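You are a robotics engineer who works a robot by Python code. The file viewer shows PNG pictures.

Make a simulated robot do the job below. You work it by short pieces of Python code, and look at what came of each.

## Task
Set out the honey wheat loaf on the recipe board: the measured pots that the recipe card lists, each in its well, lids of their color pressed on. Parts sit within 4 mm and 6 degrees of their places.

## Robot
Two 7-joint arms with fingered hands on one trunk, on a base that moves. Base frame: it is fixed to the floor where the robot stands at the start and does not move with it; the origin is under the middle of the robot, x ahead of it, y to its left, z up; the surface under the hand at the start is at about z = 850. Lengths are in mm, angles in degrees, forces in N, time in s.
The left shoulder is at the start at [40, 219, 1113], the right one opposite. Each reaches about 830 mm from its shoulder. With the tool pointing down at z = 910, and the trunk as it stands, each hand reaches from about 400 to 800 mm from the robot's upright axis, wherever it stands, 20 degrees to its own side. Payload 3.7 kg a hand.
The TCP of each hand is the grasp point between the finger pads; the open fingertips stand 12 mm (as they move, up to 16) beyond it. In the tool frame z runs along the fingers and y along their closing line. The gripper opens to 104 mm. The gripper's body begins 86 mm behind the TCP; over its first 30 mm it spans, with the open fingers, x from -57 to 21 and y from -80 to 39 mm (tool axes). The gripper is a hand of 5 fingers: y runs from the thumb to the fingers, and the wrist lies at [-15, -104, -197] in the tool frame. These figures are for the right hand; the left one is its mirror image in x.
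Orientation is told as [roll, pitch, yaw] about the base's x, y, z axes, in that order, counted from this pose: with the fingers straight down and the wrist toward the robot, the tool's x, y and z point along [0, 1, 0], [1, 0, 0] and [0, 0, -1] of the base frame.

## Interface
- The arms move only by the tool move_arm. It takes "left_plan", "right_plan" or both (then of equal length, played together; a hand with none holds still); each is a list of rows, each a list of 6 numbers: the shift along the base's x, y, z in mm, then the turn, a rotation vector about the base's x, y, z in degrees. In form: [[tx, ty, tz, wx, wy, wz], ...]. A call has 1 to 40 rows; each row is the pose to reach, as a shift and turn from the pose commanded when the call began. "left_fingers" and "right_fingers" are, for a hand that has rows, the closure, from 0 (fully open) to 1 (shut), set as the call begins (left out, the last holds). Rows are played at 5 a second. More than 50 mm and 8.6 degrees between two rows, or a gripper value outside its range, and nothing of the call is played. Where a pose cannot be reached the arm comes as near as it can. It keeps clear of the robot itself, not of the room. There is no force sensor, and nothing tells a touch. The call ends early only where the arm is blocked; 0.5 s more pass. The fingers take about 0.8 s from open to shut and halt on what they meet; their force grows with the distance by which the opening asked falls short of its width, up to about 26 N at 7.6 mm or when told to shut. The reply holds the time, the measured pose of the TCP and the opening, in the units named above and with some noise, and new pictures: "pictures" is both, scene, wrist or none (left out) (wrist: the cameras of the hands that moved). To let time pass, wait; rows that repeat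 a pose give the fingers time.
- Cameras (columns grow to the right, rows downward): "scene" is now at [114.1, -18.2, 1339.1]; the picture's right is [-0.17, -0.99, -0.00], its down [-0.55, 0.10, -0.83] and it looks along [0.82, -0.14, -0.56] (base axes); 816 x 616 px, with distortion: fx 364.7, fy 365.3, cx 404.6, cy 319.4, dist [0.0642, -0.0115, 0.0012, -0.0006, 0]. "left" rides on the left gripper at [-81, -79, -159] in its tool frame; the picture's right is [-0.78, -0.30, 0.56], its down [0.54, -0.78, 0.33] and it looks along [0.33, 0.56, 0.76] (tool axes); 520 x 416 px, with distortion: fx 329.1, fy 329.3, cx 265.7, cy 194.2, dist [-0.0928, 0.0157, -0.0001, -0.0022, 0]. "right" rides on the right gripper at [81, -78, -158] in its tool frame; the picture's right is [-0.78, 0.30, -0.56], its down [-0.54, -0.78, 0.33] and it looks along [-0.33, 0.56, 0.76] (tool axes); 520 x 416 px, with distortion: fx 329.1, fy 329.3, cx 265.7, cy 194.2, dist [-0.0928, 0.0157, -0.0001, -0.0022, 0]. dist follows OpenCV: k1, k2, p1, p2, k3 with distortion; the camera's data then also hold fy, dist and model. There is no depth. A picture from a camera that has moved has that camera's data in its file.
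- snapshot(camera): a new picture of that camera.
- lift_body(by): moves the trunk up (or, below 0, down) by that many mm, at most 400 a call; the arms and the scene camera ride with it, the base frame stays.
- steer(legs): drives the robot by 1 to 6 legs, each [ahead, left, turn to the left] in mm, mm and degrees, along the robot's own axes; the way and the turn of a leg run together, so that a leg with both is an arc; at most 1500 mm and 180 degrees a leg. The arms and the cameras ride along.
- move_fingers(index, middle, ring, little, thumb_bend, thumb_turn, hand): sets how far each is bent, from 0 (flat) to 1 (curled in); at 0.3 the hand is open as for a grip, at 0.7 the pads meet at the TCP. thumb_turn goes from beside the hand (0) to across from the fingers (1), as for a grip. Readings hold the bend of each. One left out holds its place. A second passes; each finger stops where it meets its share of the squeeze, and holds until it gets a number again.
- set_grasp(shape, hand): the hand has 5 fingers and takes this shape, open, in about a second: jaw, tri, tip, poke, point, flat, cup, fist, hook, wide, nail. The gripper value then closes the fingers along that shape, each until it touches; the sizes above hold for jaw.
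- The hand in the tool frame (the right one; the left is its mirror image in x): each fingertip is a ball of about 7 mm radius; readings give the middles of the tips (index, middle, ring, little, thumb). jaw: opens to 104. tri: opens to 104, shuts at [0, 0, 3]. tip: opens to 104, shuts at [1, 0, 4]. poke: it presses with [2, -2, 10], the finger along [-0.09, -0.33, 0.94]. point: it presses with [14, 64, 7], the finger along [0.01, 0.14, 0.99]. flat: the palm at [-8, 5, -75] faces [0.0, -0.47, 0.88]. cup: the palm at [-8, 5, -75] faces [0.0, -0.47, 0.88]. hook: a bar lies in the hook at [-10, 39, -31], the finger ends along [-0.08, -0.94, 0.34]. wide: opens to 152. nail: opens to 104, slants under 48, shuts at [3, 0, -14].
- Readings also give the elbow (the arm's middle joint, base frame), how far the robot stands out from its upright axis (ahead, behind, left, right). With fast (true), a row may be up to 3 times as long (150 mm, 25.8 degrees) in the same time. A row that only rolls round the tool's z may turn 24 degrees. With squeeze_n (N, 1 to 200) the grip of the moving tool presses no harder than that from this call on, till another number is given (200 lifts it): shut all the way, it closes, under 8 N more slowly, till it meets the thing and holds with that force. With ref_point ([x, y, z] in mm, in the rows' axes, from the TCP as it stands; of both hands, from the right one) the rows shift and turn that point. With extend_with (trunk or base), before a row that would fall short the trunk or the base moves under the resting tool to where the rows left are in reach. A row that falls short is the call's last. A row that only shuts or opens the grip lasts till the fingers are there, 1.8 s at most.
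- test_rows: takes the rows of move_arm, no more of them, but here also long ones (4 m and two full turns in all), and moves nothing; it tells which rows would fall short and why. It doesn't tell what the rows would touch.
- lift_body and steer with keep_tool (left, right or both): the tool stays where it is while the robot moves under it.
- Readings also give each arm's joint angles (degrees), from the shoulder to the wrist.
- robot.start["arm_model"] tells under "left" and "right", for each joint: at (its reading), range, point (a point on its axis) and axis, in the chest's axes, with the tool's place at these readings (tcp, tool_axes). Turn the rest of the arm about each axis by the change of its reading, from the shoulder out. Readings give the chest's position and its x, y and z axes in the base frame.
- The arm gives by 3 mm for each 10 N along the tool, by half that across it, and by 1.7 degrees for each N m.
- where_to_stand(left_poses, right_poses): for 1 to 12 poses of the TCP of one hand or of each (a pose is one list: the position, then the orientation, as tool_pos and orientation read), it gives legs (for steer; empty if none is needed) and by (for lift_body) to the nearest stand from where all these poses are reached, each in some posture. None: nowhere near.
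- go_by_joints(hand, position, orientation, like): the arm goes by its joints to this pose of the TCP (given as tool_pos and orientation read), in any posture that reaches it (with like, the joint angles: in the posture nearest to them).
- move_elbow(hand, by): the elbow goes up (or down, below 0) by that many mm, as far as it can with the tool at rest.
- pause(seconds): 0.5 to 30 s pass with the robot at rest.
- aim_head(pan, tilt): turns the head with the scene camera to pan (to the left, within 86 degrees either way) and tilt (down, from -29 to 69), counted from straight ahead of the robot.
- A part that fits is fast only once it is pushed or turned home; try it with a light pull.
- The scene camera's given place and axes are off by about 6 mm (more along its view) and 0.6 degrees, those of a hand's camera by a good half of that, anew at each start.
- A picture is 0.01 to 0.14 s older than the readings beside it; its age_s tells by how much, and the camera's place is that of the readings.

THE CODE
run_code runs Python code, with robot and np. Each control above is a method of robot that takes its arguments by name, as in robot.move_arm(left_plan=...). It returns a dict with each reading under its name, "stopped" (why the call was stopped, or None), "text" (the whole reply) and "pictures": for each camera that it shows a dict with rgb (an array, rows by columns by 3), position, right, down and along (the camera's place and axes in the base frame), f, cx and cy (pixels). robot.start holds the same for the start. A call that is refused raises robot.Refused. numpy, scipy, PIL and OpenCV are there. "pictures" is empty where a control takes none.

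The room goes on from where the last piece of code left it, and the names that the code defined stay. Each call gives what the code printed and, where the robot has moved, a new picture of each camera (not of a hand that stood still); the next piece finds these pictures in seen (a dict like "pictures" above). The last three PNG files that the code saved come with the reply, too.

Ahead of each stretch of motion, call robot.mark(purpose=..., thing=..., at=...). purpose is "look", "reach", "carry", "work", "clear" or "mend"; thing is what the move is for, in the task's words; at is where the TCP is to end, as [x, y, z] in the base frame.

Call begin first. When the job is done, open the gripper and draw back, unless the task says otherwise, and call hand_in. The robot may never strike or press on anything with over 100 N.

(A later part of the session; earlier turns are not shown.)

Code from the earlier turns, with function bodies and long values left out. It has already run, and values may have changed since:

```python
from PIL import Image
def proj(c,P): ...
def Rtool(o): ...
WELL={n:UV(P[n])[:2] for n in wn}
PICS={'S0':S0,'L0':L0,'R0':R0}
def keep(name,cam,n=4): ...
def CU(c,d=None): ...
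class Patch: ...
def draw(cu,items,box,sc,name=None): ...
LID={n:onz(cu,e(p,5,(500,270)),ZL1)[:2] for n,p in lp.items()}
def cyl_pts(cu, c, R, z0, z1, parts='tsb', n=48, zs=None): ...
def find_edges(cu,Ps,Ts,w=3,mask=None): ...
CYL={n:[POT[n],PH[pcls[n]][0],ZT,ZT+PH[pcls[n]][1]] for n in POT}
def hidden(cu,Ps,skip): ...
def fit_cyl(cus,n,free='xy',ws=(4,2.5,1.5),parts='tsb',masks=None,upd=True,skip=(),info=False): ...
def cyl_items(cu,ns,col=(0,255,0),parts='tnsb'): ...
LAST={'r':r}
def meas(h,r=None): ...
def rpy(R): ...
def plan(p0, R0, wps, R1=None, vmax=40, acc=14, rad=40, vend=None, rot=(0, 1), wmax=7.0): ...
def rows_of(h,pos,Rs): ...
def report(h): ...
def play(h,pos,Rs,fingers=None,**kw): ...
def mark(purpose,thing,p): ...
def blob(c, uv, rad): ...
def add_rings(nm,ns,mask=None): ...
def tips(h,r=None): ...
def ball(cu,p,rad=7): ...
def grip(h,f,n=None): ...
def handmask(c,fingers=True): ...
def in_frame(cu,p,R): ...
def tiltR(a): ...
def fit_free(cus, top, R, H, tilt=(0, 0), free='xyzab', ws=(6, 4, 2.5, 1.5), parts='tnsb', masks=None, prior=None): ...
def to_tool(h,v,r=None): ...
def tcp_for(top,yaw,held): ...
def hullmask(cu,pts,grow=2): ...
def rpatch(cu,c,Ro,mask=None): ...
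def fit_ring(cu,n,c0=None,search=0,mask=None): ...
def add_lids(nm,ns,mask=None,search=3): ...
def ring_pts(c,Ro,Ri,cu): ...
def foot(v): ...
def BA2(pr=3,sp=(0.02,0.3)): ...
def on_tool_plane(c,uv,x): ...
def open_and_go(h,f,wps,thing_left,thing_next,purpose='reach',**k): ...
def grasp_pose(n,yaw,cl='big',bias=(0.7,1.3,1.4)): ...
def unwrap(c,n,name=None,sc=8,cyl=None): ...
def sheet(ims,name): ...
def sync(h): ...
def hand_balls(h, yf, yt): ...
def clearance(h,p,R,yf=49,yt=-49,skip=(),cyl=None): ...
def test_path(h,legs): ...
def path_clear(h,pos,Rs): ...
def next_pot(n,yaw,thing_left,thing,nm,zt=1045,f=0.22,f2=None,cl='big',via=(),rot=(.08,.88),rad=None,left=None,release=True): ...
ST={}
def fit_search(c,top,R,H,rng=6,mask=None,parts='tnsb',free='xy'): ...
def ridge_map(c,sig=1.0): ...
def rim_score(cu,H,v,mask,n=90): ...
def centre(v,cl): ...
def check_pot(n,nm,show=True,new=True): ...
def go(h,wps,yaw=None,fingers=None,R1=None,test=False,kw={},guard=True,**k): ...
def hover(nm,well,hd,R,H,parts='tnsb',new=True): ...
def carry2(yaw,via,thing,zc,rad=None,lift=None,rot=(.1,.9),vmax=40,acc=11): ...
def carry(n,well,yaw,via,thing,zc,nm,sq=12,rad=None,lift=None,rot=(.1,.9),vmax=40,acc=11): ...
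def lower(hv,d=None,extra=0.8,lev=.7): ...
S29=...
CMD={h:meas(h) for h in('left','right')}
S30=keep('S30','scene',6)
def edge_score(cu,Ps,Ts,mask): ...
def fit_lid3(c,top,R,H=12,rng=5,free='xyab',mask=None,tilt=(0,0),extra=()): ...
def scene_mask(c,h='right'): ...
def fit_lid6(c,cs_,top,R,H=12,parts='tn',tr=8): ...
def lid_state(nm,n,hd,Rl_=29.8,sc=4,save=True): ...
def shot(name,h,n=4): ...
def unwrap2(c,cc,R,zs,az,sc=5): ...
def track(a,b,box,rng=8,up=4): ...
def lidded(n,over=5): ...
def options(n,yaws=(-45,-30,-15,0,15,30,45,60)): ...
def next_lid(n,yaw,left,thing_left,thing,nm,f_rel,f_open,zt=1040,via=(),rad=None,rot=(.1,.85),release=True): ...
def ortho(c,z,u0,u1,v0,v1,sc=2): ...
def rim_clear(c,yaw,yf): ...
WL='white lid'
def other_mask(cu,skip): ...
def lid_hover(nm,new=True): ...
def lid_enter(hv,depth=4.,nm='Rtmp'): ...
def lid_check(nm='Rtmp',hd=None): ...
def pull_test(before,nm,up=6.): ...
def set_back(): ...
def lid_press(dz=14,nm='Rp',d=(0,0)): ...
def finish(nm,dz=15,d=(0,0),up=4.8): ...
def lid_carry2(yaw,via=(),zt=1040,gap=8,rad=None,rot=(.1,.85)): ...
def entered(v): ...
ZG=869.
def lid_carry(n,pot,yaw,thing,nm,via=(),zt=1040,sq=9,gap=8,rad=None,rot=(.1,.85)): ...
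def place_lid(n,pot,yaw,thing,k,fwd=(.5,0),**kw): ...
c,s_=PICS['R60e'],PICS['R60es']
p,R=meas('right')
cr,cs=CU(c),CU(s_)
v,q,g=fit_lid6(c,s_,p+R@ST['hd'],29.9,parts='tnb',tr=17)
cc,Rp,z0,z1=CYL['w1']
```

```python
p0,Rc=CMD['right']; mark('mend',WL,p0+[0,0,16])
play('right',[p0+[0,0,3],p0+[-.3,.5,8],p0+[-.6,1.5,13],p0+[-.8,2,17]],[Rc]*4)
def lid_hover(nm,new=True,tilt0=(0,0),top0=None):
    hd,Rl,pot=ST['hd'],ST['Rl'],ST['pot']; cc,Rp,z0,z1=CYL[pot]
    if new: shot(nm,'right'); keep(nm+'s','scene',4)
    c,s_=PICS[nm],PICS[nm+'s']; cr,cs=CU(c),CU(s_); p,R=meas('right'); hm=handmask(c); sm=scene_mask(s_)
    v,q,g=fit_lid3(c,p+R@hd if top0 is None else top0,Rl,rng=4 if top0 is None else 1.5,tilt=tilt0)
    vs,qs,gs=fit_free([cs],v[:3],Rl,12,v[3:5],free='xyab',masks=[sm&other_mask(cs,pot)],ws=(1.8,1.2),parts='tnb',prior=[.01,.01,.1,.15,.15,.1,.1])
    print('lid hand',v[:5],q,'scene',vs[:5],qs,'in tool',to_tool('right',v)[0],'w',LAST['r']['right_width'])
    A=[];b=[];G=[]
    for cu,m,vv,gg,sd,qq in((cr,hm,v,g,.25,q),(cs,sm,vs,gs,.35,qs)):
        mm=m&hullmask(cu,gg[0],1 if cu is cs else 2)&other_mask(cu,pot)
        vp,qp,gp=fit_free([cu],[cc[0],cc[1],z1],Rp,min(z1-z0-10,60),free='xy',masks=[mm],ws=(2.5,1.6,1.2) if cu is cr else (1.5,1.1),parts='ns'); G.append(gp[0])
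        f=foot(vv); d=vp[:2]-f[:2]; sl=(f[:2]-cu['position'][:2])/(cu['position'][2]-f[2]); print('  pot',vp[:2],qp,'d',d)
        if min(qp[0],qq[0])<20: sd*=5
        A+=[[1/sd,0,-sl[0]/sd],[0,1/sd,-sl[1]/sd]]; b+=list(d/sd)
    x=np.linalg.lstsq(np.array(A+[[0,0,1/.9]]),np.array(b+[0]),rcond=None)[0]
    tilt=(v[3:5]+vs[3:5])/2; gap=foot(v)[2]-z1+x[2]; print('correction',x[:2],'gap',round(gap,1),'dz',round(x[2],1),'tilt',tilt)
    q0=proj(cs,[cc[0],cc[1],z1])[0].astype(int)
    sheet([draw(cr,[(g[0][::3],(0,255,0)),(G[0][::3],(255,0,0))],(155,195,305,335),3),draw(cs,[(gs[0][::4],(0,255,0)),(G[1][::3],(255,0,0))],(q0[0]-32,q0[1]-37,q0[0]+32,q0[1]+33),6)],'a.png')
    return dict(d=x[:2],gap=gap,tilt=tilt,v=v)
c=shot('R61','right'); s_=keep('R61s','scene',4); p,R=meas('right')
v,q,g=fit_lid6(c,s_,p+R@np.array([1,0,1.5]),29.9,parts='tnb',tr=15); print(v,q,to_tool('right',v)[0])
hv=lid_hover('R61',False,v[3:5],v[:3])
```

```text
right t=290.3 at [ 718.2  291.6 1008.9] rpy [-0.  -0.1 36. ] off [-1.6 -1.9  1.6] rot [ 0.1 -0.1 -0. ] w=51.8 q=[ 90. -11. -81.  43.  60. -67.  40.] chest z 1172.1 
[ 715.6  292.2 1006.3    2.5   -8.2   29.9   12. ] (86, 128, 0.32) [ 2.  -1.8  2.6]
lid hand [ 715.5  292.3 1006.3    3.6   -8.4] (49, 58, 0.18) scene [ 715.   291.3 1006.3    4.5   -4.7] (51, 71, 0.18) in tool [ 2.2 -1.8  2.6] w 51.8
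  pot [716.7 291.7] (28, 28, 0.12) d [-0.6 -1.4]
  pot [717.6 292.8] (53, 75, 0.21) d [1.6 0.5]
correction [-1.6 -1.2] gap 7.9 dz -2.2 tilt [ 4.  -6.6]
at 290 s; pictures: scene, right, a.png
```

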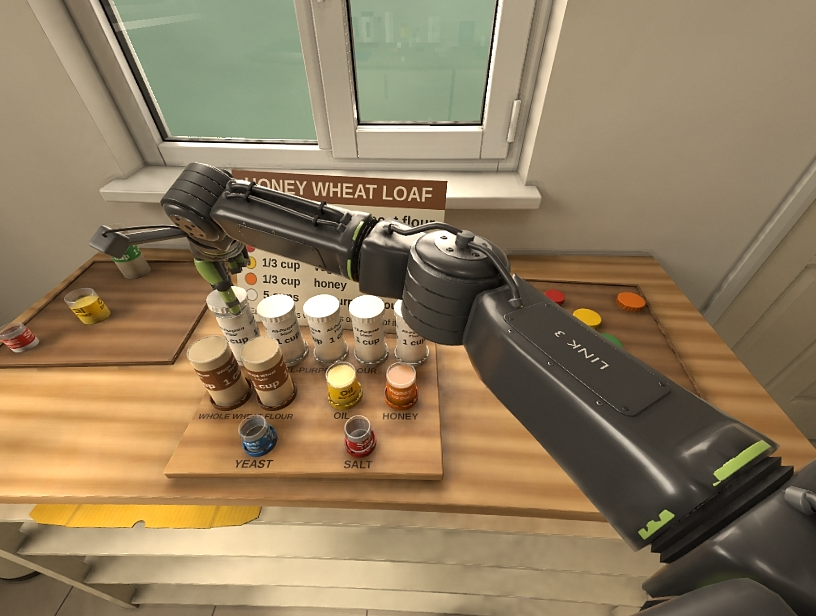

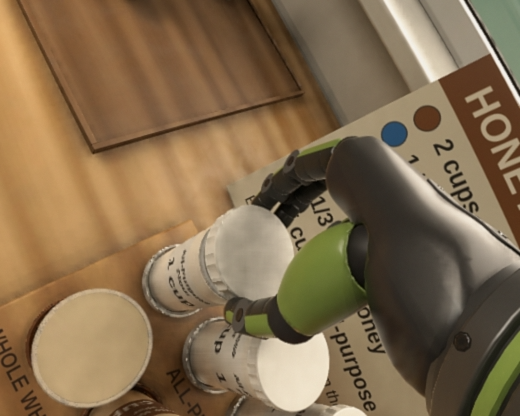

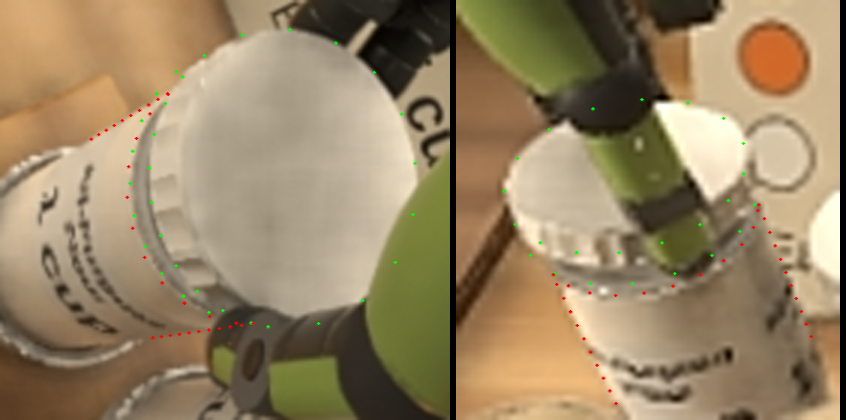

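```python
c,s_=PICS['R61'],PICS['R61s']; cr,cs=CU(c),CU(s_); hm,sm=handmask(c),scene_mask(s_); ims=[]
for t0 in((0,0),(4,3),(7,5)):
    v,q,g=fit_lid3(c,p+R@np.array([1,0,2.5]),29.9,rng=2,tilt=t0)
    v,q,g=fit_free([cr,cs],v[:3],29.9,12,v[3:5],free='xyzab',masks=[hm,sm],ws=(1.5,1.2),parts='tnb',prior=[.05,.05,.3,.02,.02,.1,.1]); print(v[:5],q,to_tool('right',v)[0],foot(v))
    ims.append(draw(cr,[(g[0][::3],(0,255,0))],(185,195,305,325),3))
sheet(ims,'a.png')
```

```text
[ 719.1  291.4 1007.1    3.4    3.2] (98, 125, 0.24) [-0.7  0.6  1.8] [718.4 292.1 995.1]
[ 719.1  291.4 1007.1    3.4    3.2] (97, 125, 0.23) [-0.7  0.6  1.8] [718.4 292.1 995.2]
[ 719.1  291.4 1007.1    3.4    3.2] (97, 124, 0.23) [-0.7  0.6  1.8] [718.4 292.1 995.2]
at 290 s; pictures: a.png
```

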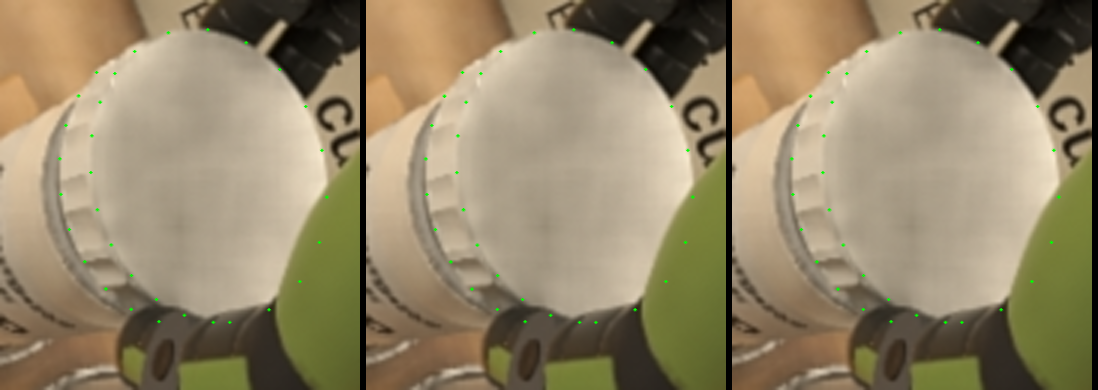

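```python
hv=lid_hover('R61',False,v[3:5],v[:3])
EXP=np.array([-1.3,-2.3])
def fwd(exp=None): return .8*((meas('right')[0]-CMD['right'][0])[:2]-(EXP if exp is None else exp))
print('feed',fwd(np.array([-1.1,-2.8])))
hv['d']=hv['d']+fwd(np.array([-1.1,-2.8])); v=lid_enter(hv,4,'R62'); print(entered(v))
```

```text
lid hand [ 719.1  291.3 1007.1    3.5    3.1] (49, 55, 0.18) scene [ 718.1  291.7 1007.1    3.5    4. ] (61, 69, 0.15) in tool [-0.8  0.6  1.8] w 51.8
  pot [717.8 291.8] (52, 54, 0.14) d [-0.6 -0.2]
  pot [717.3 292.6] (65, 90, 0.18) d [0.1 0.1]
correction [-0.8 -0.2] gap 10.2 dz -0.5 tilt [3.5 3.5]
feed [-0.4  0.7]
right t=291.8 at [716.8 293.  995.8] rpy [-3.6 -0.6 36. ] off [-1.2 -1.5  2.8] rot [-0.1 -0.1 -0.1] w=51.8 q=[ 90. -13. -84.  43.  59. -67.  42.] chest z 1171.7 
moved [ -1.4   1.5 -13.1] asked [ -1.8   1.1 -14.3]
lid [716.4 293.3 993.6  -1.2  -2.9] (68, 73, 0.11) over rim 9.2 by scene 10.2 (31, 40, 0.24) foot-pot [-0.3  0.9] w 51.8
True
at 292 s; pictures: scene, right, a.png, b.png
```

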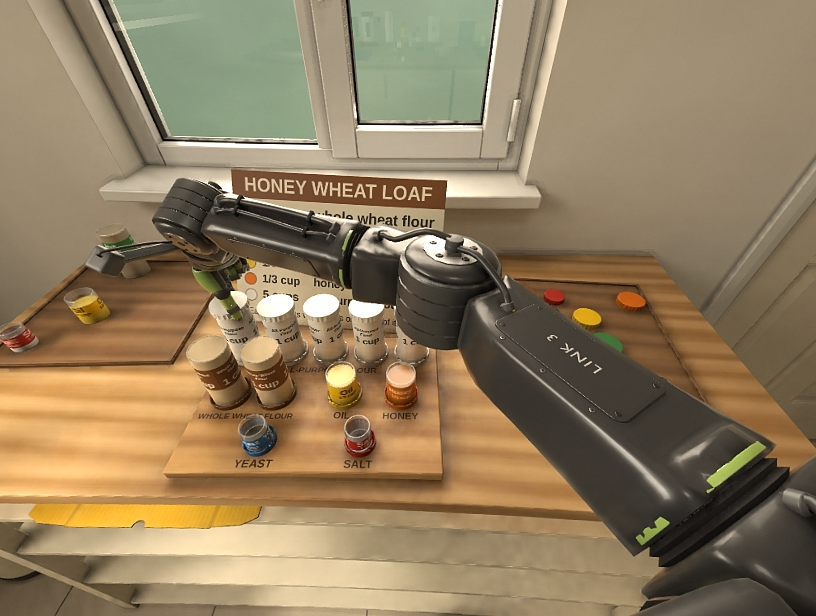

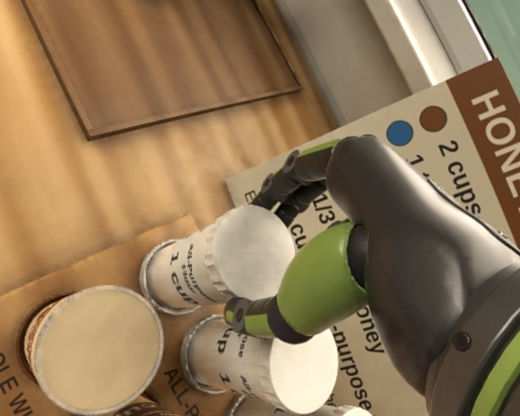

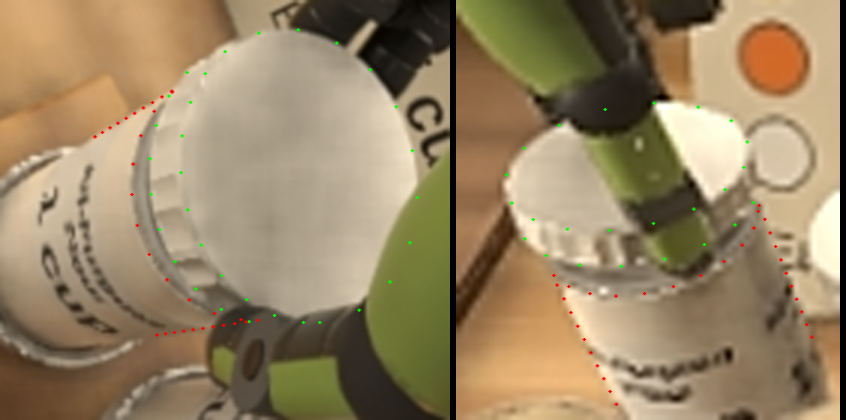

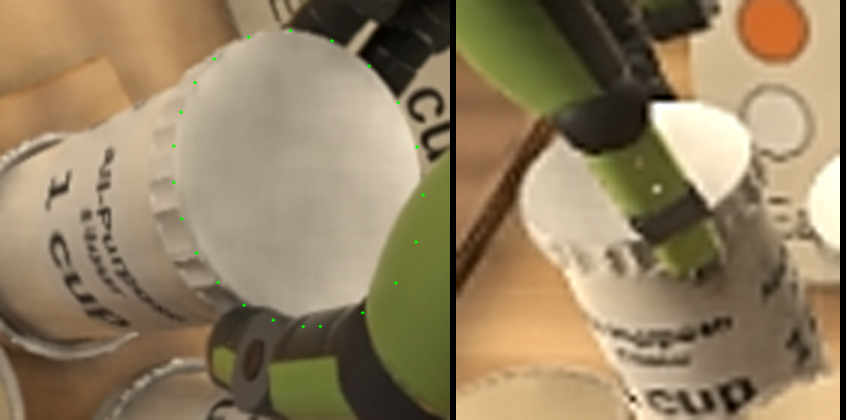

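```python
def settle(d,dz,nm):
    p0,Rc=CMD['right']; d=np.r_[d,0]; mark('work',ST['thing'],p0-[0,0,dz])
    play('right',[p0+d*.7-[0,0,.1*dz],p0+d-[0,0,.5*dz],p0+d-[0,0,dz]],[Rc]*3); return lid_check(nm)
v=settle([1.2,-.7],4.5,'R63')
if np.hypot(*v[3:5])<3 and v[2]-984.4<7.5:
    if finish('R64',12.5):
        set_back(); BL='brown lid'; Image.open('c.png').save('a.png')
        v,h=next_lid('Lbr_f',25,'w1',WL,BL,'R65',0.3,0.28,zt=1040,via=[(700,-130,1035)])
```

```text
right t=293.0 at [717.9 291.1 988.5] rpy [-3.6 -0.5 36. ] off [-1.3 -2.8 -0. ] rot [-0.2 -0.  -0.1] w=51.8 q=[ 90. -12. -84.  43.  58. -66.  42.] chest z 1171.6 
lid [717.3 294.1 987.5  -0.2  -0.7] (66, 77, 0.15) over rim 3.1 by scene 5.1 (33, 46, 0.25) foot-pot [0.2 1.9] w 51.8
right t=294.1 at [718.7 291.6 987.2] rpy [-3.5 -1.1 36.2] off [-0.5 -2.3 11.2] rot [ 0.2 -0.5  0.1] w=47.9 q=[ 89. -13. -84.  42.  58. -65.  41.] chest z 1172.3 
sank 1.3 of 12.5
lid [718.8 294.3 987.1  -0.4  -0.4] (72, 79, 0.16) over rim 2.7 by scene 5.3 (38, 45, 0.21) foot-pot [1.5 2. ] w 47.9
right t=295.5 at [719.1 291.9 993.2] rpy [-3.6 -0.5 36. ] off [-0.1 -2.   1.2] rot [-0.2 -0.  -0.1] w=47.2 q=[ 90. -13. -83.  42.  58. -67.  41.] chest z 1171.0 
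hand rose 6.0 label rose [('s', 4.8, 0.87), ('hand', 4.6, 0.92)]
fast
right t=296.1 at [717.1 293.  989.7] rpy [-3.6 -0.6 36. ] off [-2.1 -0.9  2.3] rot [-0.1 -0.1 -0.1] w=47.2 q=[ 89. -12. -84.  43.  58. -66.  41.] chest z 1171.1 
right t=297.4 at [716.8 292.8 989.7] rpy [-3.6 -0.6 36. ] off [-2.4 -1.   2.3] rot [-0.1 -0.1 -0.1] w=72.5 q=[ 89. -12. -84.  43.  58. -66.  41.] chest z 1171.1 
tips [[8.7, 43.6, 4.5], [-9.3, 42.5, 4.2], [-0.2, -44.4, 3.1]]
nearest ('Lblue', 19.5, 22)
right t=303.0 at [ 724.7 -293.6  871.6] rpy [ 0.   0.1 25. ] off [-1.3 -2.9  2.6] rot [-0.   0.1 -0. ] w=72.4 q=[ 69.  85. -88. 106.  68. -38.  25.] chest z 1171.2 
Lbr_f seen [ 726.1 -290.3] model [ 726.  -290.7] (61, 65, 0.21) in tool [2.4 2.6 3.1]
at 303 s; pictures: scene, right, b.png, a.png, c.png
```

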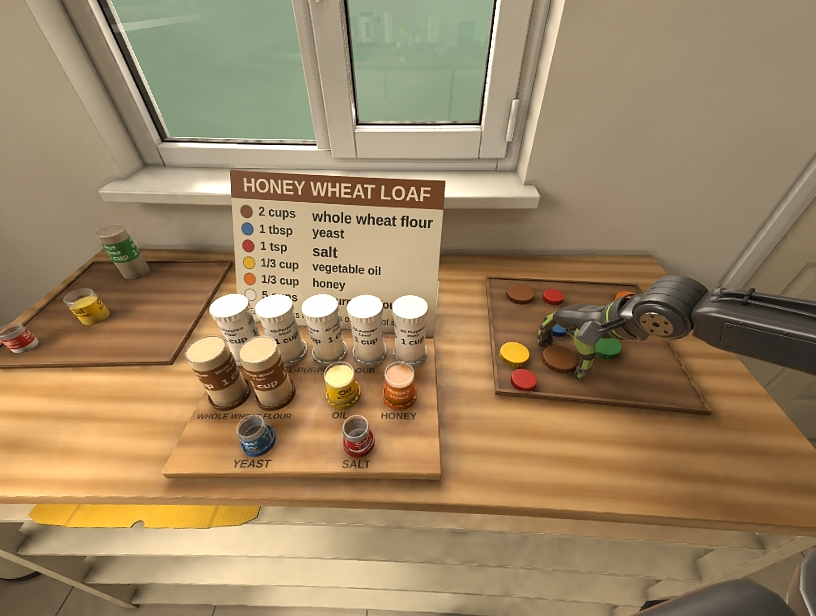

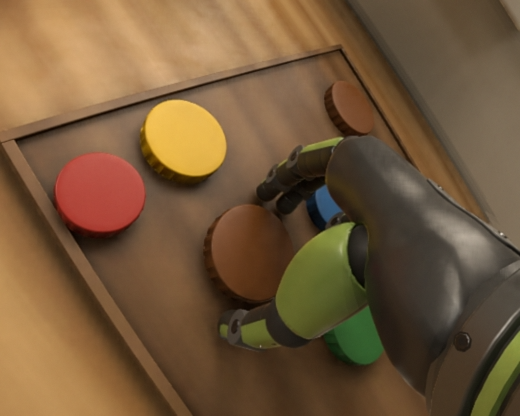

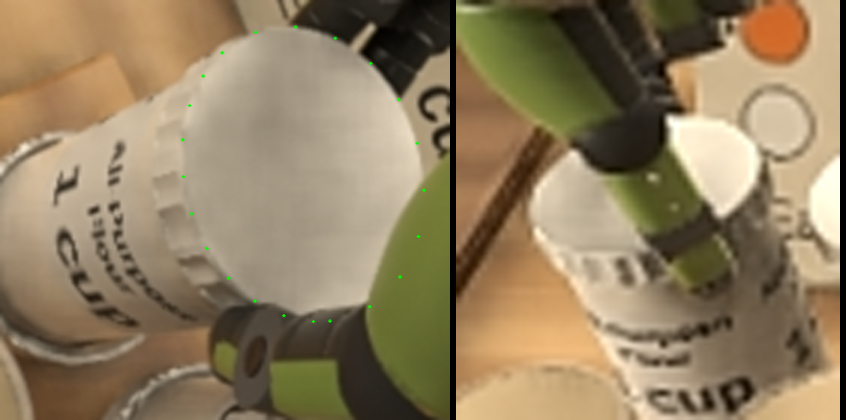

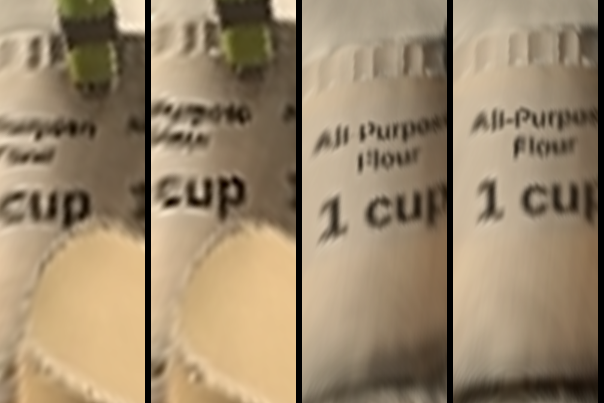

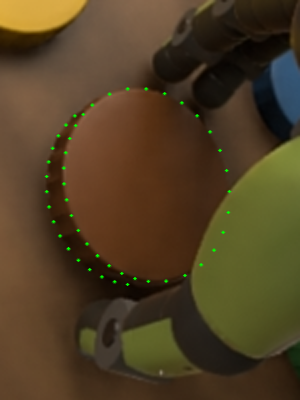

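```python
S65=keep('S65','scene',4); cs=CU(S65)
for n in('ww1','ww2'):
    c,R,z0,z1=CYL[n]; v,q,g=fit_free([cs,CU(S29),CU(S30)],[c[0],c[1],z1+.5],R,112,free='xy',ws=(2,1.2),parts='tn'); print(n,v[:2]-WELL[n],q); CYL[n][0]=v[:2].copy()
def place_lid(n,pot,yaw,thing,k,**kw):
    hv=lid_carry(n,pot,yaw,thing,'R%d'%k,**kw); ST['hv']=hv
    if np.hypot(*hv['d'])>5 or np.hypot(*hv['tilt'])>5: print('HOVER ODD'); return False
    return enter2(hv,k)
def enter2(hv,k):
    f=fwd(); print('feed',f); hv=dict(hv); hv['d']=hv['d']+f; v=lid_enter(hv,4.3,'R%de'%k)
    ex=hv['tilt']*(.3 if np.hypot(*hv['tilt'])>2.2 else 1); D=v[3:5]-ex; ST['D']=D; ST['v']=v; print('tilt change',D)
    return np.hypot(*D)<2.6 and entered(v)
ok=place_lid('Lbr_f','ww1',40,BL,66,via=[(670,-100,1045)]); print(ok)
```

```text
ww1 [ 1.8 -0.5] (129, 177, 0.29)
ww2 [ 1.5 -1.2] (150, 185, 0.26)
right t=304.5 at [ 724.7 -293.6  871.8] rpy [ 0.  0. 25.] off [-1.3 -2.9  2.8] rot [-0. -0. -0.] w=54.0 q=[ 69.  85. -88. 106.  68. -38.  25.] chest z 1171.2 
tips [[8.9, 34.1, 3.4], [-9.3, 33.3, 4.2], [-0.5, -35.5, 2.9]]
gripped [ 726.4 -290.2  868.6   -1.3    0.8] (55, 57, 0.13) [2.3 3.  3.2]
nearest ('load/Lyel_f', np.float64(21.9), 0)
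right t=309.8 at [ 621.9  290.6 1006.2] rpy [-0.1  0.  40.3] off [-1.5  1.5  0.3] rot [-0.1 -0.1  0.3] w=53.3 q=[ 92.  -5. -87.  70.  60. -72.  58.] chest z 1175.0 
lid hand [ 623.   292.6 1003.2   -1.     0.8] (47, 54, 0.18) scene [ 623.5  293.  1003.2   -0.1    0.1] (56, 70, 0.23) in tool [0.8 2.  3. ] w 53.3
  pot [622.1 290.4] (22, 29, 0.26) d [-0.6 -1.9]
  pot [622.2 289.2] (75, 86, 0.24) d [-1.3 -3.8]
correction [ 0.4 -2.2] gap 8.5 dz 1.7 tilt [-0.5  0.4]
feed [-0.2  3. ]
right t=311.4 at [622.8 290.3 997.2] rpy [-0.1  0.  40.3] off [-0.9  0.3  4.1] rot [-0.1 -0.1  0.3] w=53.4 q=[ 91.  -6. -88.  70.  59. -71.  58.] chest z 1174.6 
moved [ 0.8 -0.3 -9. ] asked [  0.2   0.8 -12.8]
lid [621.2 293.3 991.3  -0.1 -11. ] (68, 83, 0.17) over rim 6.9 by scene 2.1 (19, 36, 0.42) foot-pot [0.4 3.6] w 53.4
tilt change [  0.5 -11.4]
False
at 311 s; pictures: scene, right, a.png, b.png
```

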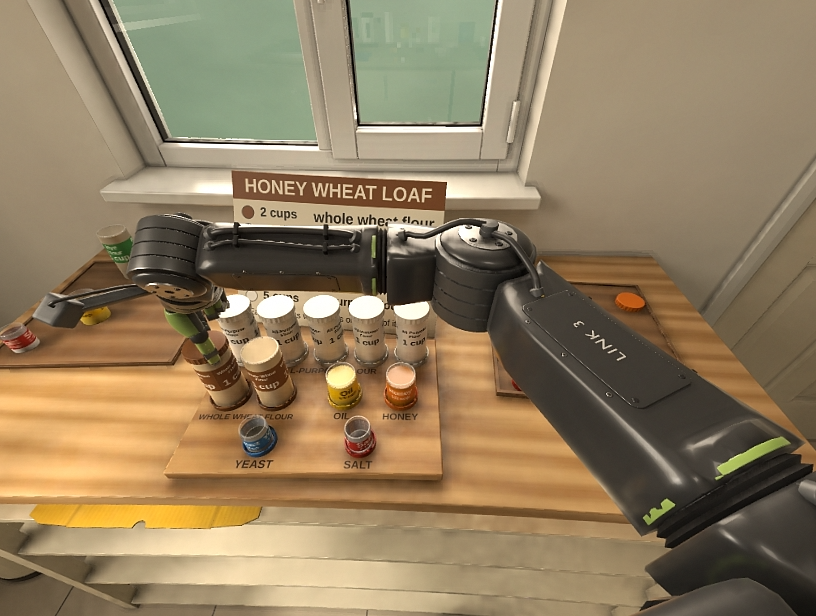

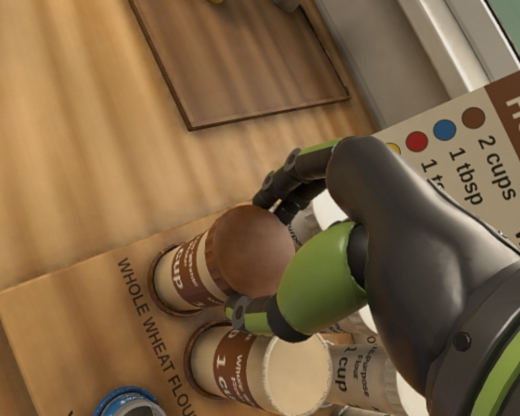

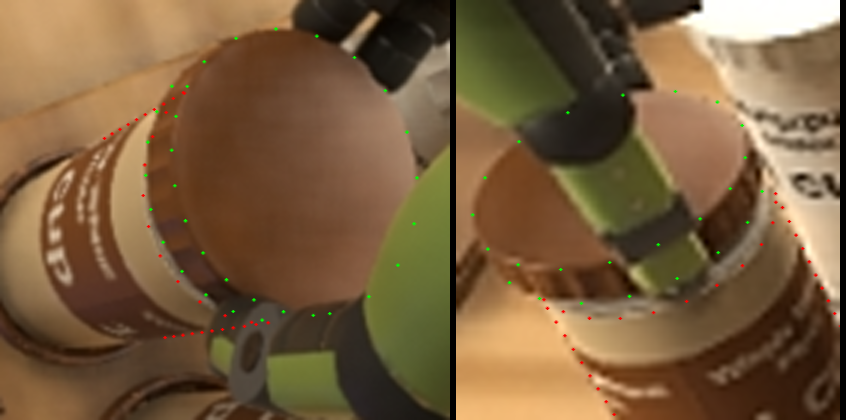

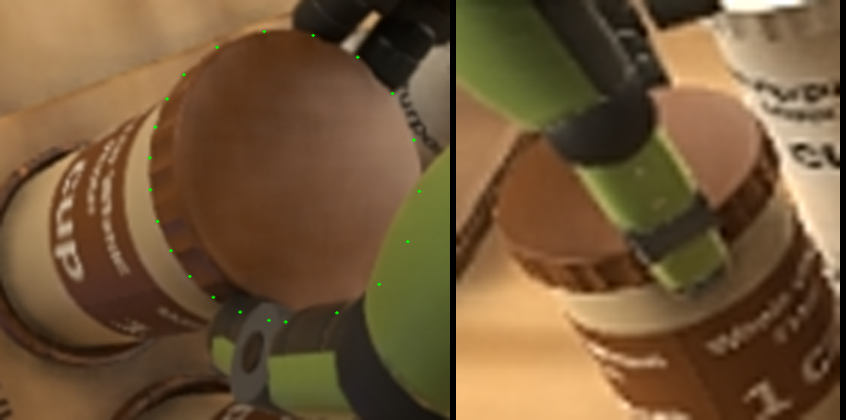

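```python
print({k:v for k,v in ST.items()})
print(meas('right'),CMD['right'])
```

```text
{'hd': array([1.6, 2.1, 3. ]), 'R': np.float64(27.6), 'H': np.float64(112.0), 'nm': 'R66', 'well': 'ww1', 'Rl': 29.9, 'pot': 'ww1', 'thing': 'brown lid', 'zrest': np.float64(988.4000000000001), 'hv': {'d': array([ 0.4, -2.2]), 'gap': np.float64(8.538691799906665), 'tilt': array([-0.5,  0.4]), 'v': array([ 623. ,  292.6, 1003.2,   -1. ,    0.8,   29.9,   12. ])}, 'D': array([  0.5, -11.4]), 'v': array([621.2, 293.3, 991.3,  -0.1, -11. ,  29.9,  12. ])}
(array([622.8, 290.3, 997.2]), array([[-0.6,  0.8,  0. ],
       [ 0.8,  0.6, -0. ],
       [-0. ,  0. , -1. ]])) (array([623.7, 290. , 993.1]), array([[-0.6,  0.8,  0. ],
       [ 0.8,  0.6,  0. ],
       [ 0. , -0. , -1. ]]))
at 311 s; pictures: none, as the robot has not moved
```

```python
hv=lid_hover('R66e',new=False)
print(hv)
```

```text
lid hand [623.4 293.3 994.2  -3.9   0.7] (51, 56, 0.18) scene [624.4 292.3 994.2  -2.4   1.9] (62, 71, 0.16) in tool [1.9 2.4 3. ] w 53.4
  pot [623.  289.7] (7, 9, 0.21) d [-0.3 -2.8]
  pot [620.3 288.1] (43, 52, 0.23) d [-3.7 -3.7]
correction [-3.  -3.2] gap -1.6 dz 0.6 tilt [-3.2  1.3]
{'d': array([-3. , -3.2]), 'gap': np.float64(-1.6031238196093502), 'tilt': array([-3.2,  1.3]), 'v': array([623.4, 293.3, 994.2,  -3.9,   0.7,  29.9,  12. ])}
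at 311 s; pictures: a.png
```

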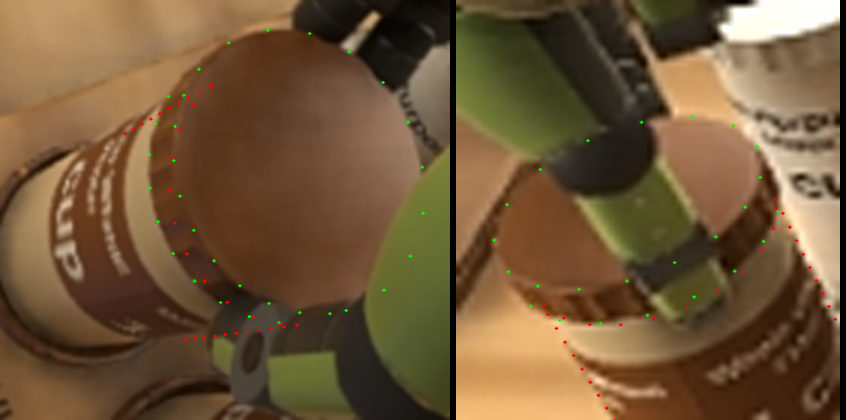

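```python
p0,Rc=CMD['right']; d=np.array([-1.0,-2.6,0]); mark('mend',BL,p0+d+[0,0,3])
pm0=meas('right')[0]
play('right',[p0+d*.3+[0,0,4.5],p0+d+[0,0,5.5]],[Rc]*2); print('moved',meas('right')[0]-pm0, 'off',meas('right')[0]-CMD['right'][0])
hv=lid_hover('R67')
```

```text
right t=312.8 at [ 621.6  286.9 1000.7] rpy [-0.1 -0.1 40.3] off [-1.1 -0.5  2.1] rot [-0.  -0.1  0.3] w=53.4 q=[ 91.  -5. -87.  71.  59. -72.  59.] chest z 1174.7 
moved [-1.2 -3.4  3.5] off [-1.1 -0.5  2.1]
lid hand [621.9 289.2 997.7  -1.8   1.4] (52, 57, 0.12) scene [622.4 289.1 997.7  -0.4   1.3] (64, 72, 0.2) in tool [1.6 1.7 3. ] w 53.4
  pot [624.8 290. ] (11, 18, 0.37) d [3.2 1.1]
  pot [619.4 287.4] (40, 51, 0.29) d [-2.8 -1.6]
correction [-1.2 -0.5] gap 2.6 dz 1.3 tilt [-1.1  1.3]
at 313 s; pictures: scene, right, a.png
```

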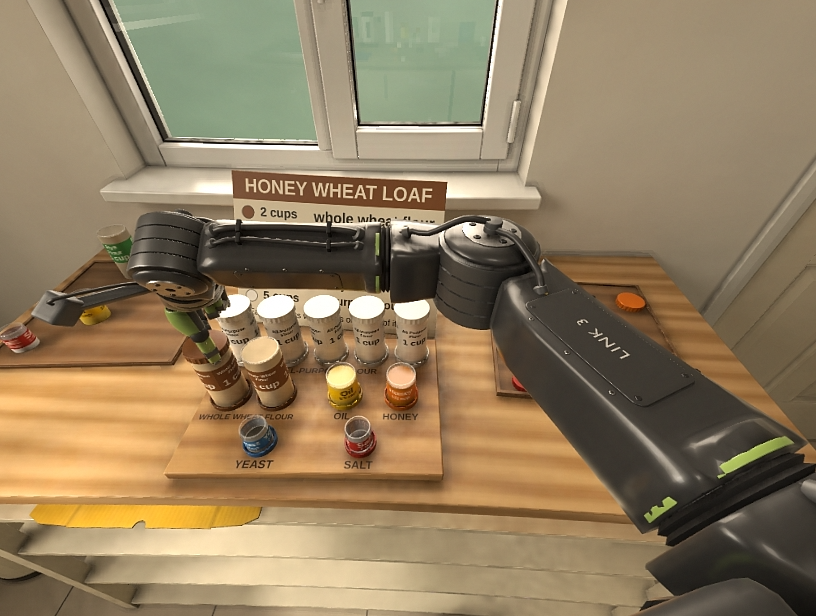

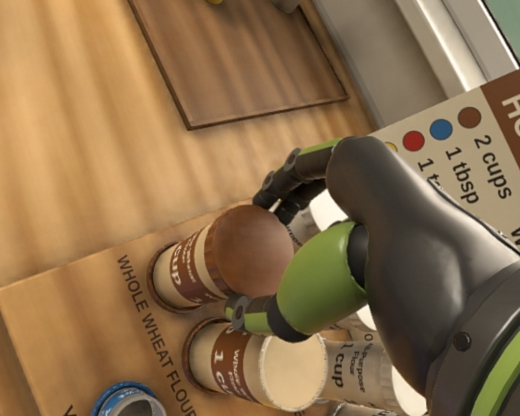

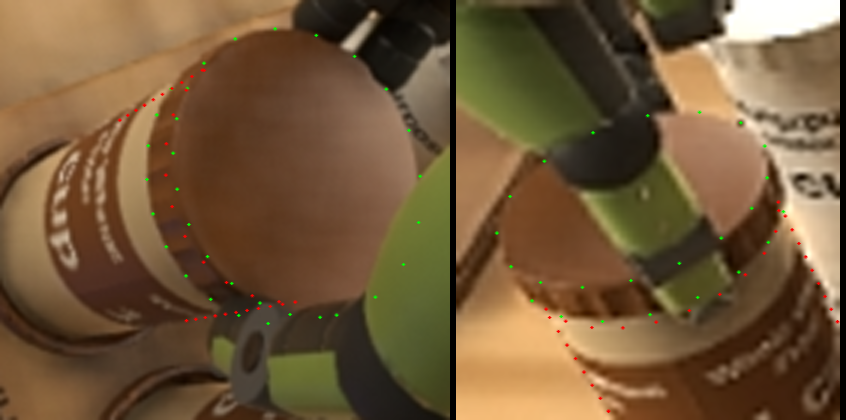

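```python
p0,Rc=CMD['right']; d=np.array([1.0,1.3,0]); pm0=meas('right')[0]; mark('work',BL,p0+d-[0,0,9])
play('right',[p0+d-[0,0,1],p0+d-[0,0,3.5],p0+d-[0,0,6.3],p0+d-[0,0,9]],[Rc]*4); print('moved',meas('right')[0]-pm0)
v=lid_check('R67e')
p,R=meas('right'); v3,q3,g3=fit_lid3(PICS['R67e'],p+R@ST['hd'],29.9,rng=2); print(v3,q3)
```

```text
right t=313.9 at [622.6 287.5 990.9] rpy [-0.1 -0.1 40.3] off [-1.1 -1.2  1.3] rot [-0.  -0.1  0.3] w=53.4 q=[ 90.  -5. -88.  71.  58. -71.  59.] chest z 1174.7 
moved [ 1.   0.6 -9.8]
lid [620.5 289.5 985.7   2.  -11.5] (62, 76, 0.21) over rim 1.3 by scene 3.2 (33, 44, 0.28) foot-pot [-0.1  0.2] w 53.4
[623.1 289.3 987.9  -1.7   0.1  29.9  12. ] (46, 53, 0.17)
at 314 s; pictures: scene, right, b.png
```

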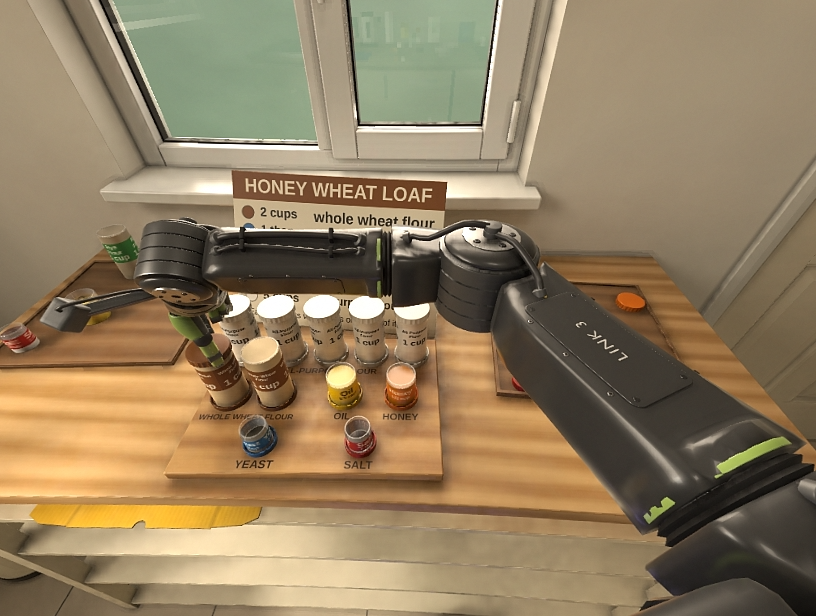

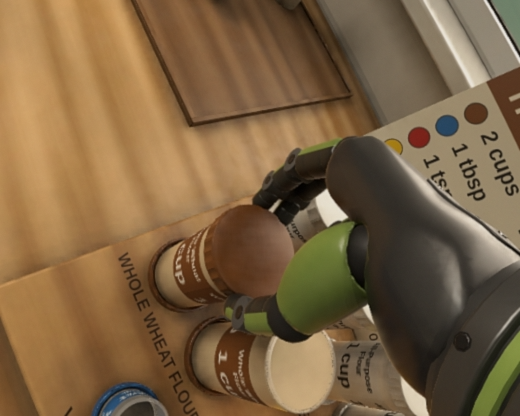

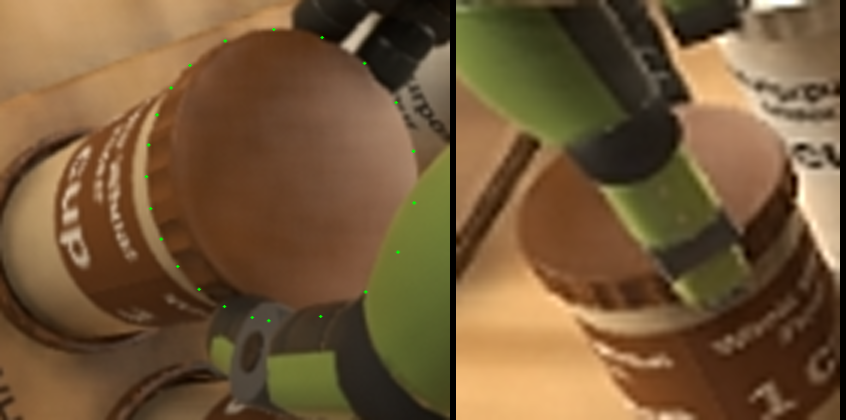

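```python
def lid_check(nm='Rtmp',hd=None,new=True):
    hd=ST['hd'] if hd is None else hd; Rl,pot=ST['Rl'],ST['pot']; cc,Rp,z0,z1=CYL[pot]
    if new: shot(nm,'right'); keep(nm+'s','scene',4)
    c,s_=PICS[nm],PICS[nm+'s']; cr,cs=CU(c),CU(s_); p,R=meas('right')
    v,q,g=fit_lid3(c,p+R@hd,Rl,rng=2)
    vs,qs,gs=fit_free([cs],[cc[0],cc[1],v[2]],Rl,12,free='z',masks=[scene_mask(s_)&other_mask(cs,pot)],ws=(3,1.5,1.1),parts='tnb')
    print('lid',v[:5],q,'over rim',round(v[2]-z1,1),'by scene',round(vs[2]-z1,1),qs,'foot-pot',foot(v)[:2]-cc,'w',LAST['r']['right_width'],'off',p-CMD['right'][0])
    q0=proj(cs,[cc[0],cc[1],z1])[0].astype(int)
    sheet([draw(cr,[(g[0][::3],(0,255,0))],(155,195,305,335),3),draw(cs,[],(q0[0]-32,q0[1]-32,q0[0]+32,q0[1]+38),6)],'b.png')
    return v
v=lid_check('R67e',new=False)
ok=finish('R68',dz=12.5)
```

```text
lid [623.1 289.3 987.9  -1.7   0.1] (46, 53, 0.17) over rim 3.5 by scene 3.5 (47, 71, 0.31) foot-pot [ 0.  -0.8] w 53.4 off [-1.1 -1.2  1.3]
right t=315.1 at [623.7 288.  989.6] rpy [ 0.  -1.  40.2] off [-0.  -0.7 12.5] rot [ 0.6 -0.8  0.2] w=48.8 q=[ 90.  -5. -88.  71.  57. -71.  59.] chest z 1174.7 
sank 1.3 of 12.5
lid [623.8 289.1 988.6  -1.8   0.5] (49, 53, 0.14) over rim 4.2 by scene 5.3 (56, 71, 0.26) foot-pot [ 0.6 -1. ] w 48.8 off [-0.  -0.7 12.5]
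right t=316.3 at [623.  286.8 996.7] rpy [-0.1  0.1 40.1] off [-0.7 -1.9  2.3] rot [-0.1  0.   0.1] w=48.4 q=[ 91.  -5. -87.  71.  59. -72.  58.] chest z 1174.8 
hand rose 7.1 label rose [('s', 3.6, 0.96), ('hand', 2.2, 0.82)]
fast
at 316 s; pictures: scene, right, b.png, c.png
```

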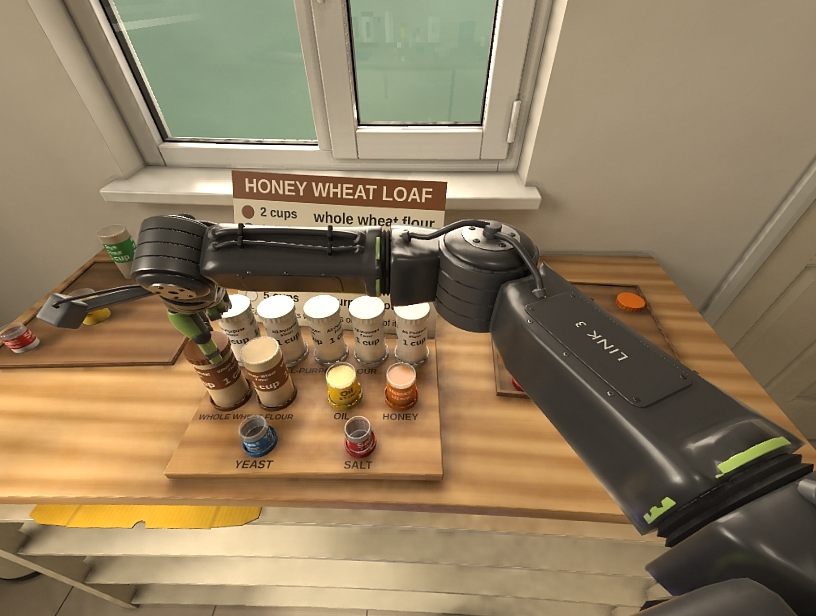

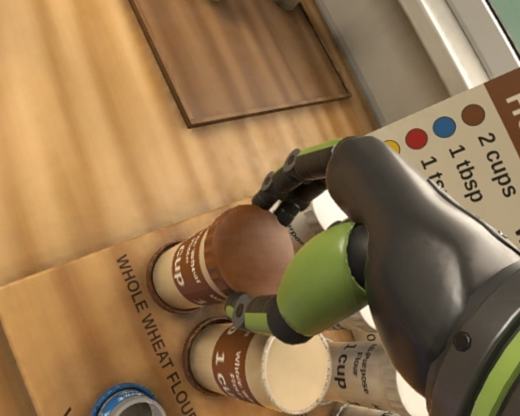

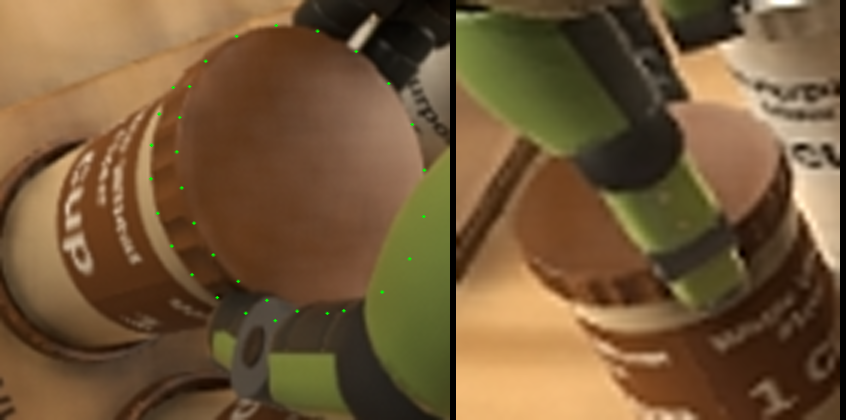

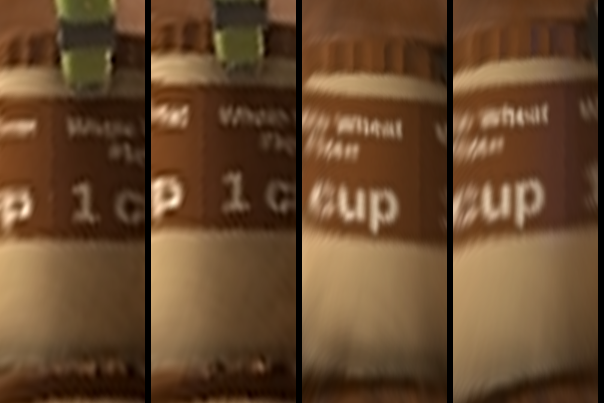

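```python
print(LID); print({k:(np.round(v[0],1),v[1:]) for k,v in CYL.items()})
for n in ['Lbr_b']:
    print(n); options(n,[0,10,20,30,40])
```

```text
{'Lbr_b': array([ 917.4, -254.9]), 'Lred_b': array([ 907.9, -325. ]), 'Lw_b': array([ 917.9, -400.3]), 'Lor': array([ 897.9, -483. ]), 'Lw_l': array([ 813. , -237.5]), 'Lblue': array([ 810.6, -308.3]), 'Lyel_b': array([ 839.6, -373.6]), 'Lw_r': array([ 827.3, -470.2]), 'Lyel_f': array([ 734.2, -210.3]), 'Lbr_f': array([ 726. , -290.7]), 'Lgreen': array([ 763. , -381.7]), 'Lred_f': array([ 672.5, -215. ]), 'Lw_f': array([ 685.5, -379.9]), 'Lw_fr': array([ 680., -463.])}
{'rye': (array([980.5, 662.8]), [np.float64(27.6), np.float64(857.5), np.float64(969.5)]), 'saltL': (array([735.6, 732.1]), [np.float64(18.8), np.float64(857.5), np.float64(900.5)]), 'oilM': (array([819.4, 655.5]), [np.float64(24.0), np.float64(857.5), np.float64(916.0)]), 'w5': (array([722.4, -12. ]), [27.6, 872.0, 984.4]), 'w4': (array([719.6,  63.4]), [27.6, 872.0, 984.4]), 'w3': (array([719. , 140.9]), [np.float64(27.6), 872.0, 984.4]), 'w2': (array([717.1, 215.8]), [np.float64(27.6), 872.0, 984.4]), 'w1': (array([717.3, 292.2]), [np.float64(27.6), 872.0, 984.4]), 'honey': (array([626.8,   2.9]), [np.float64(24.0), 872.0, 930.0]), 'oil': (array([625.3,  98.1]), [np.float64(24.0), 872.0, 930.0]), 'salt': (array([539.6,  60.5]), [18.9, 872.0, 915.5]), 'yeast': (array([537.4, 212.7]), [18.9, 872.0, 915.5]), 'ww2': (array([624.2, 213.1]), [np.float64(27.6), 872.0, 984.4]), 'ww1': (array([623. , 289.7]), [np.float64(27.6), 872.0, 984.4]), 'Lbr_b': (array([ 917.4, -254.9]), [30.1, 857.8, 868.8]), 'Lred_b': (array([ 907.9, -325. ]), [21.2, 857.8, 868.8]), 'Lor': (array([ 897.9, -483. ]), [26.5, 857.8, 868.8]), 'Lblue': (array([ 810.6, -308.3]), [21.2, 857.8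, 868.8]), 'Lyel_b': (array([ 839.6, -373.6]), [26.5, 857.8, 868.8]), 'Lyel_f': (array([ 734.2, -210.3]), [26.5, 857.8, 868.8]), 'Lgreen': (array([ 763. , -381.7]), [30.1, 857.8, 868.8]), 'Lred_f': (array([ 672.5, -215. ]), [21.2, 857.8, 868.8]), 'on_w5': (array([722.4, -12. ]), [30.0, 977.4, 989.4]), 'on_w4': (array([719.6,  63.4]), [30.0, 976.6, 988.6]), 'on_w3': (array([719. , 140.9]), [np.float64(30.0), 976.6, 988.6]), 'on_w2': (array([717.1, 215.8]), [np.float64(30.0), 976.6, 988.6]), 'on_w1': (array([717.3, 292.2]), [np.float64(30.0), 976.6, 988.6])}
Lbr_b
Lbr_b [(0, 44.0, 6.0), (10, 42.1, 5.6), (20, 34.7, 6.6), (30, 27.0, 8.8), (40, 19.3, 12.4)]
at 316 s; pictures: none, as the robot has not moved
```

```python
for y in (20,25,30):
    tg=np.r_[LID['Lbr_b'],ZG]; print(y,robot.test_rows(right_plan=rows_of('right',np.array([[700,-130,1035],tg]),[Rtool([0,0,y])]*2))['text'][:150])
set_back()
v,h=next_lid('Lbr_b',20,'ww1',BL,BL,'R69',.3,.3)
```

```text
20 every row is in reach
right fingertips at the last pose, as now bent (base frame): [[851.0, -474.0, 867.0], [851.0, -492.0, 867.0], [816.0, -511.0, 93
25 every row is in reach
right fingertips at the last pose, as now bent (base frame): [[850.0, -471.0, 867.0], [851.0, -489.0, 867.0], [819.0, -511.0, 93
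30 every row is in reach
right fingertips at the last pose, as now bent (base frame): [[849.0, -468.0, 867.0], [852.0, -486.0, 867.0], [821.0, -511.0, 93
right t=317.0 at [622.7 287.3 993.2] rpy [ 0.  -0.1 40.2] off [-1.  -1.4  3.4] rot [ 0.1 -0.1  0.2] w=48.4 q=[ 90.  -5. -87.  71.  58. -72.  58.] chest z 1174.9 
right t=318.3 at [623.2 286.9 992.8] rpy [ 0.   0.  40.2] off [-0.5 -1.8  3. ] rot [-0.  -0.   0.2] w=74.6 q=[ 90.  -5. -87.  71.  58. -72.  58.] chest z 1174.9 
tips [[9.1, 44.4, 3.0], [-9.0, 44.0, 4.4], [-0.7, -45.3, 2.9]]
Traceback (most recent call last):
  File "code98", line 4, in <module>
    v,h=next_lid('Lbr_b',20,'ww1',BL,BL,'R69',.3,.3)
        ~~~~~~~~^^^^^^^^^^^^^^^^^^^^^^^^^^^^^^^^^^^^
  File "code70", line 27, in next_lid
    if w[1]<4 or not t.startswith('every row'): raise RuntimeError(str(w)+t)
                                                ^^^^^^^^^^^^^^^^^^^^^^^^^^^^
RuntimeError: ('on_w5', -5.1, 10)every row is in reach
right fingertips at the last pose, as now bent (base frame): [[861.0, -473.0, 867.0], [863.0, -491.0, 867.0], [813.0, -511.0, 929.0], [813.0, -523.0, 934.0], [773.0, -490.0, 867.0]]
at 318 s; pictures: scene, right
```

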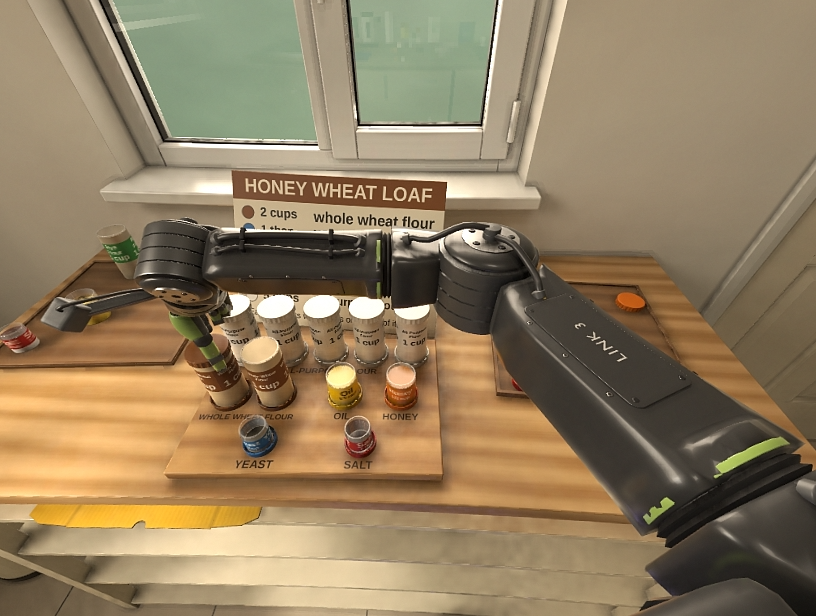

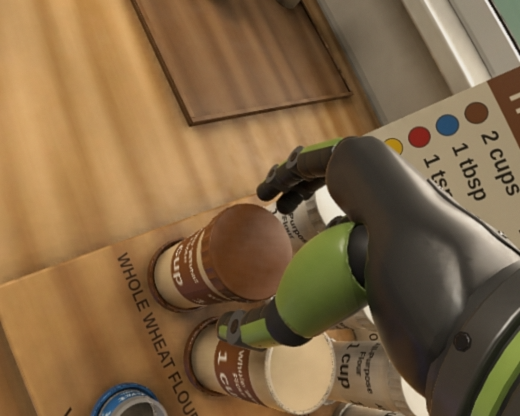

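```python
v,h=next_lid('Lbr_b',25,'ww1',BL,BL,'R69',.3,.3,via=[(700,-130,1035)],release=False)
```

```text
nearest ('on_w1', 19.9, 0)
right t=324.3 at [ 916.6 -256.6  871. ] rpy [ 0.   0.  25.1] off [-0.8 -1.7  2. ] rot [0.  0.  0.1] w=74.0 q=[ 73.  50. -79.  49.  90. -45. -11.] chest z 1175.3 
Lbr_b seen [ 917.9 -254.1] model [ 917.4 -254.9] (70, 73, 0.15) in tool [1.7 2.3 2.5]
at 324 s; pictures: scene, right, c.png
```

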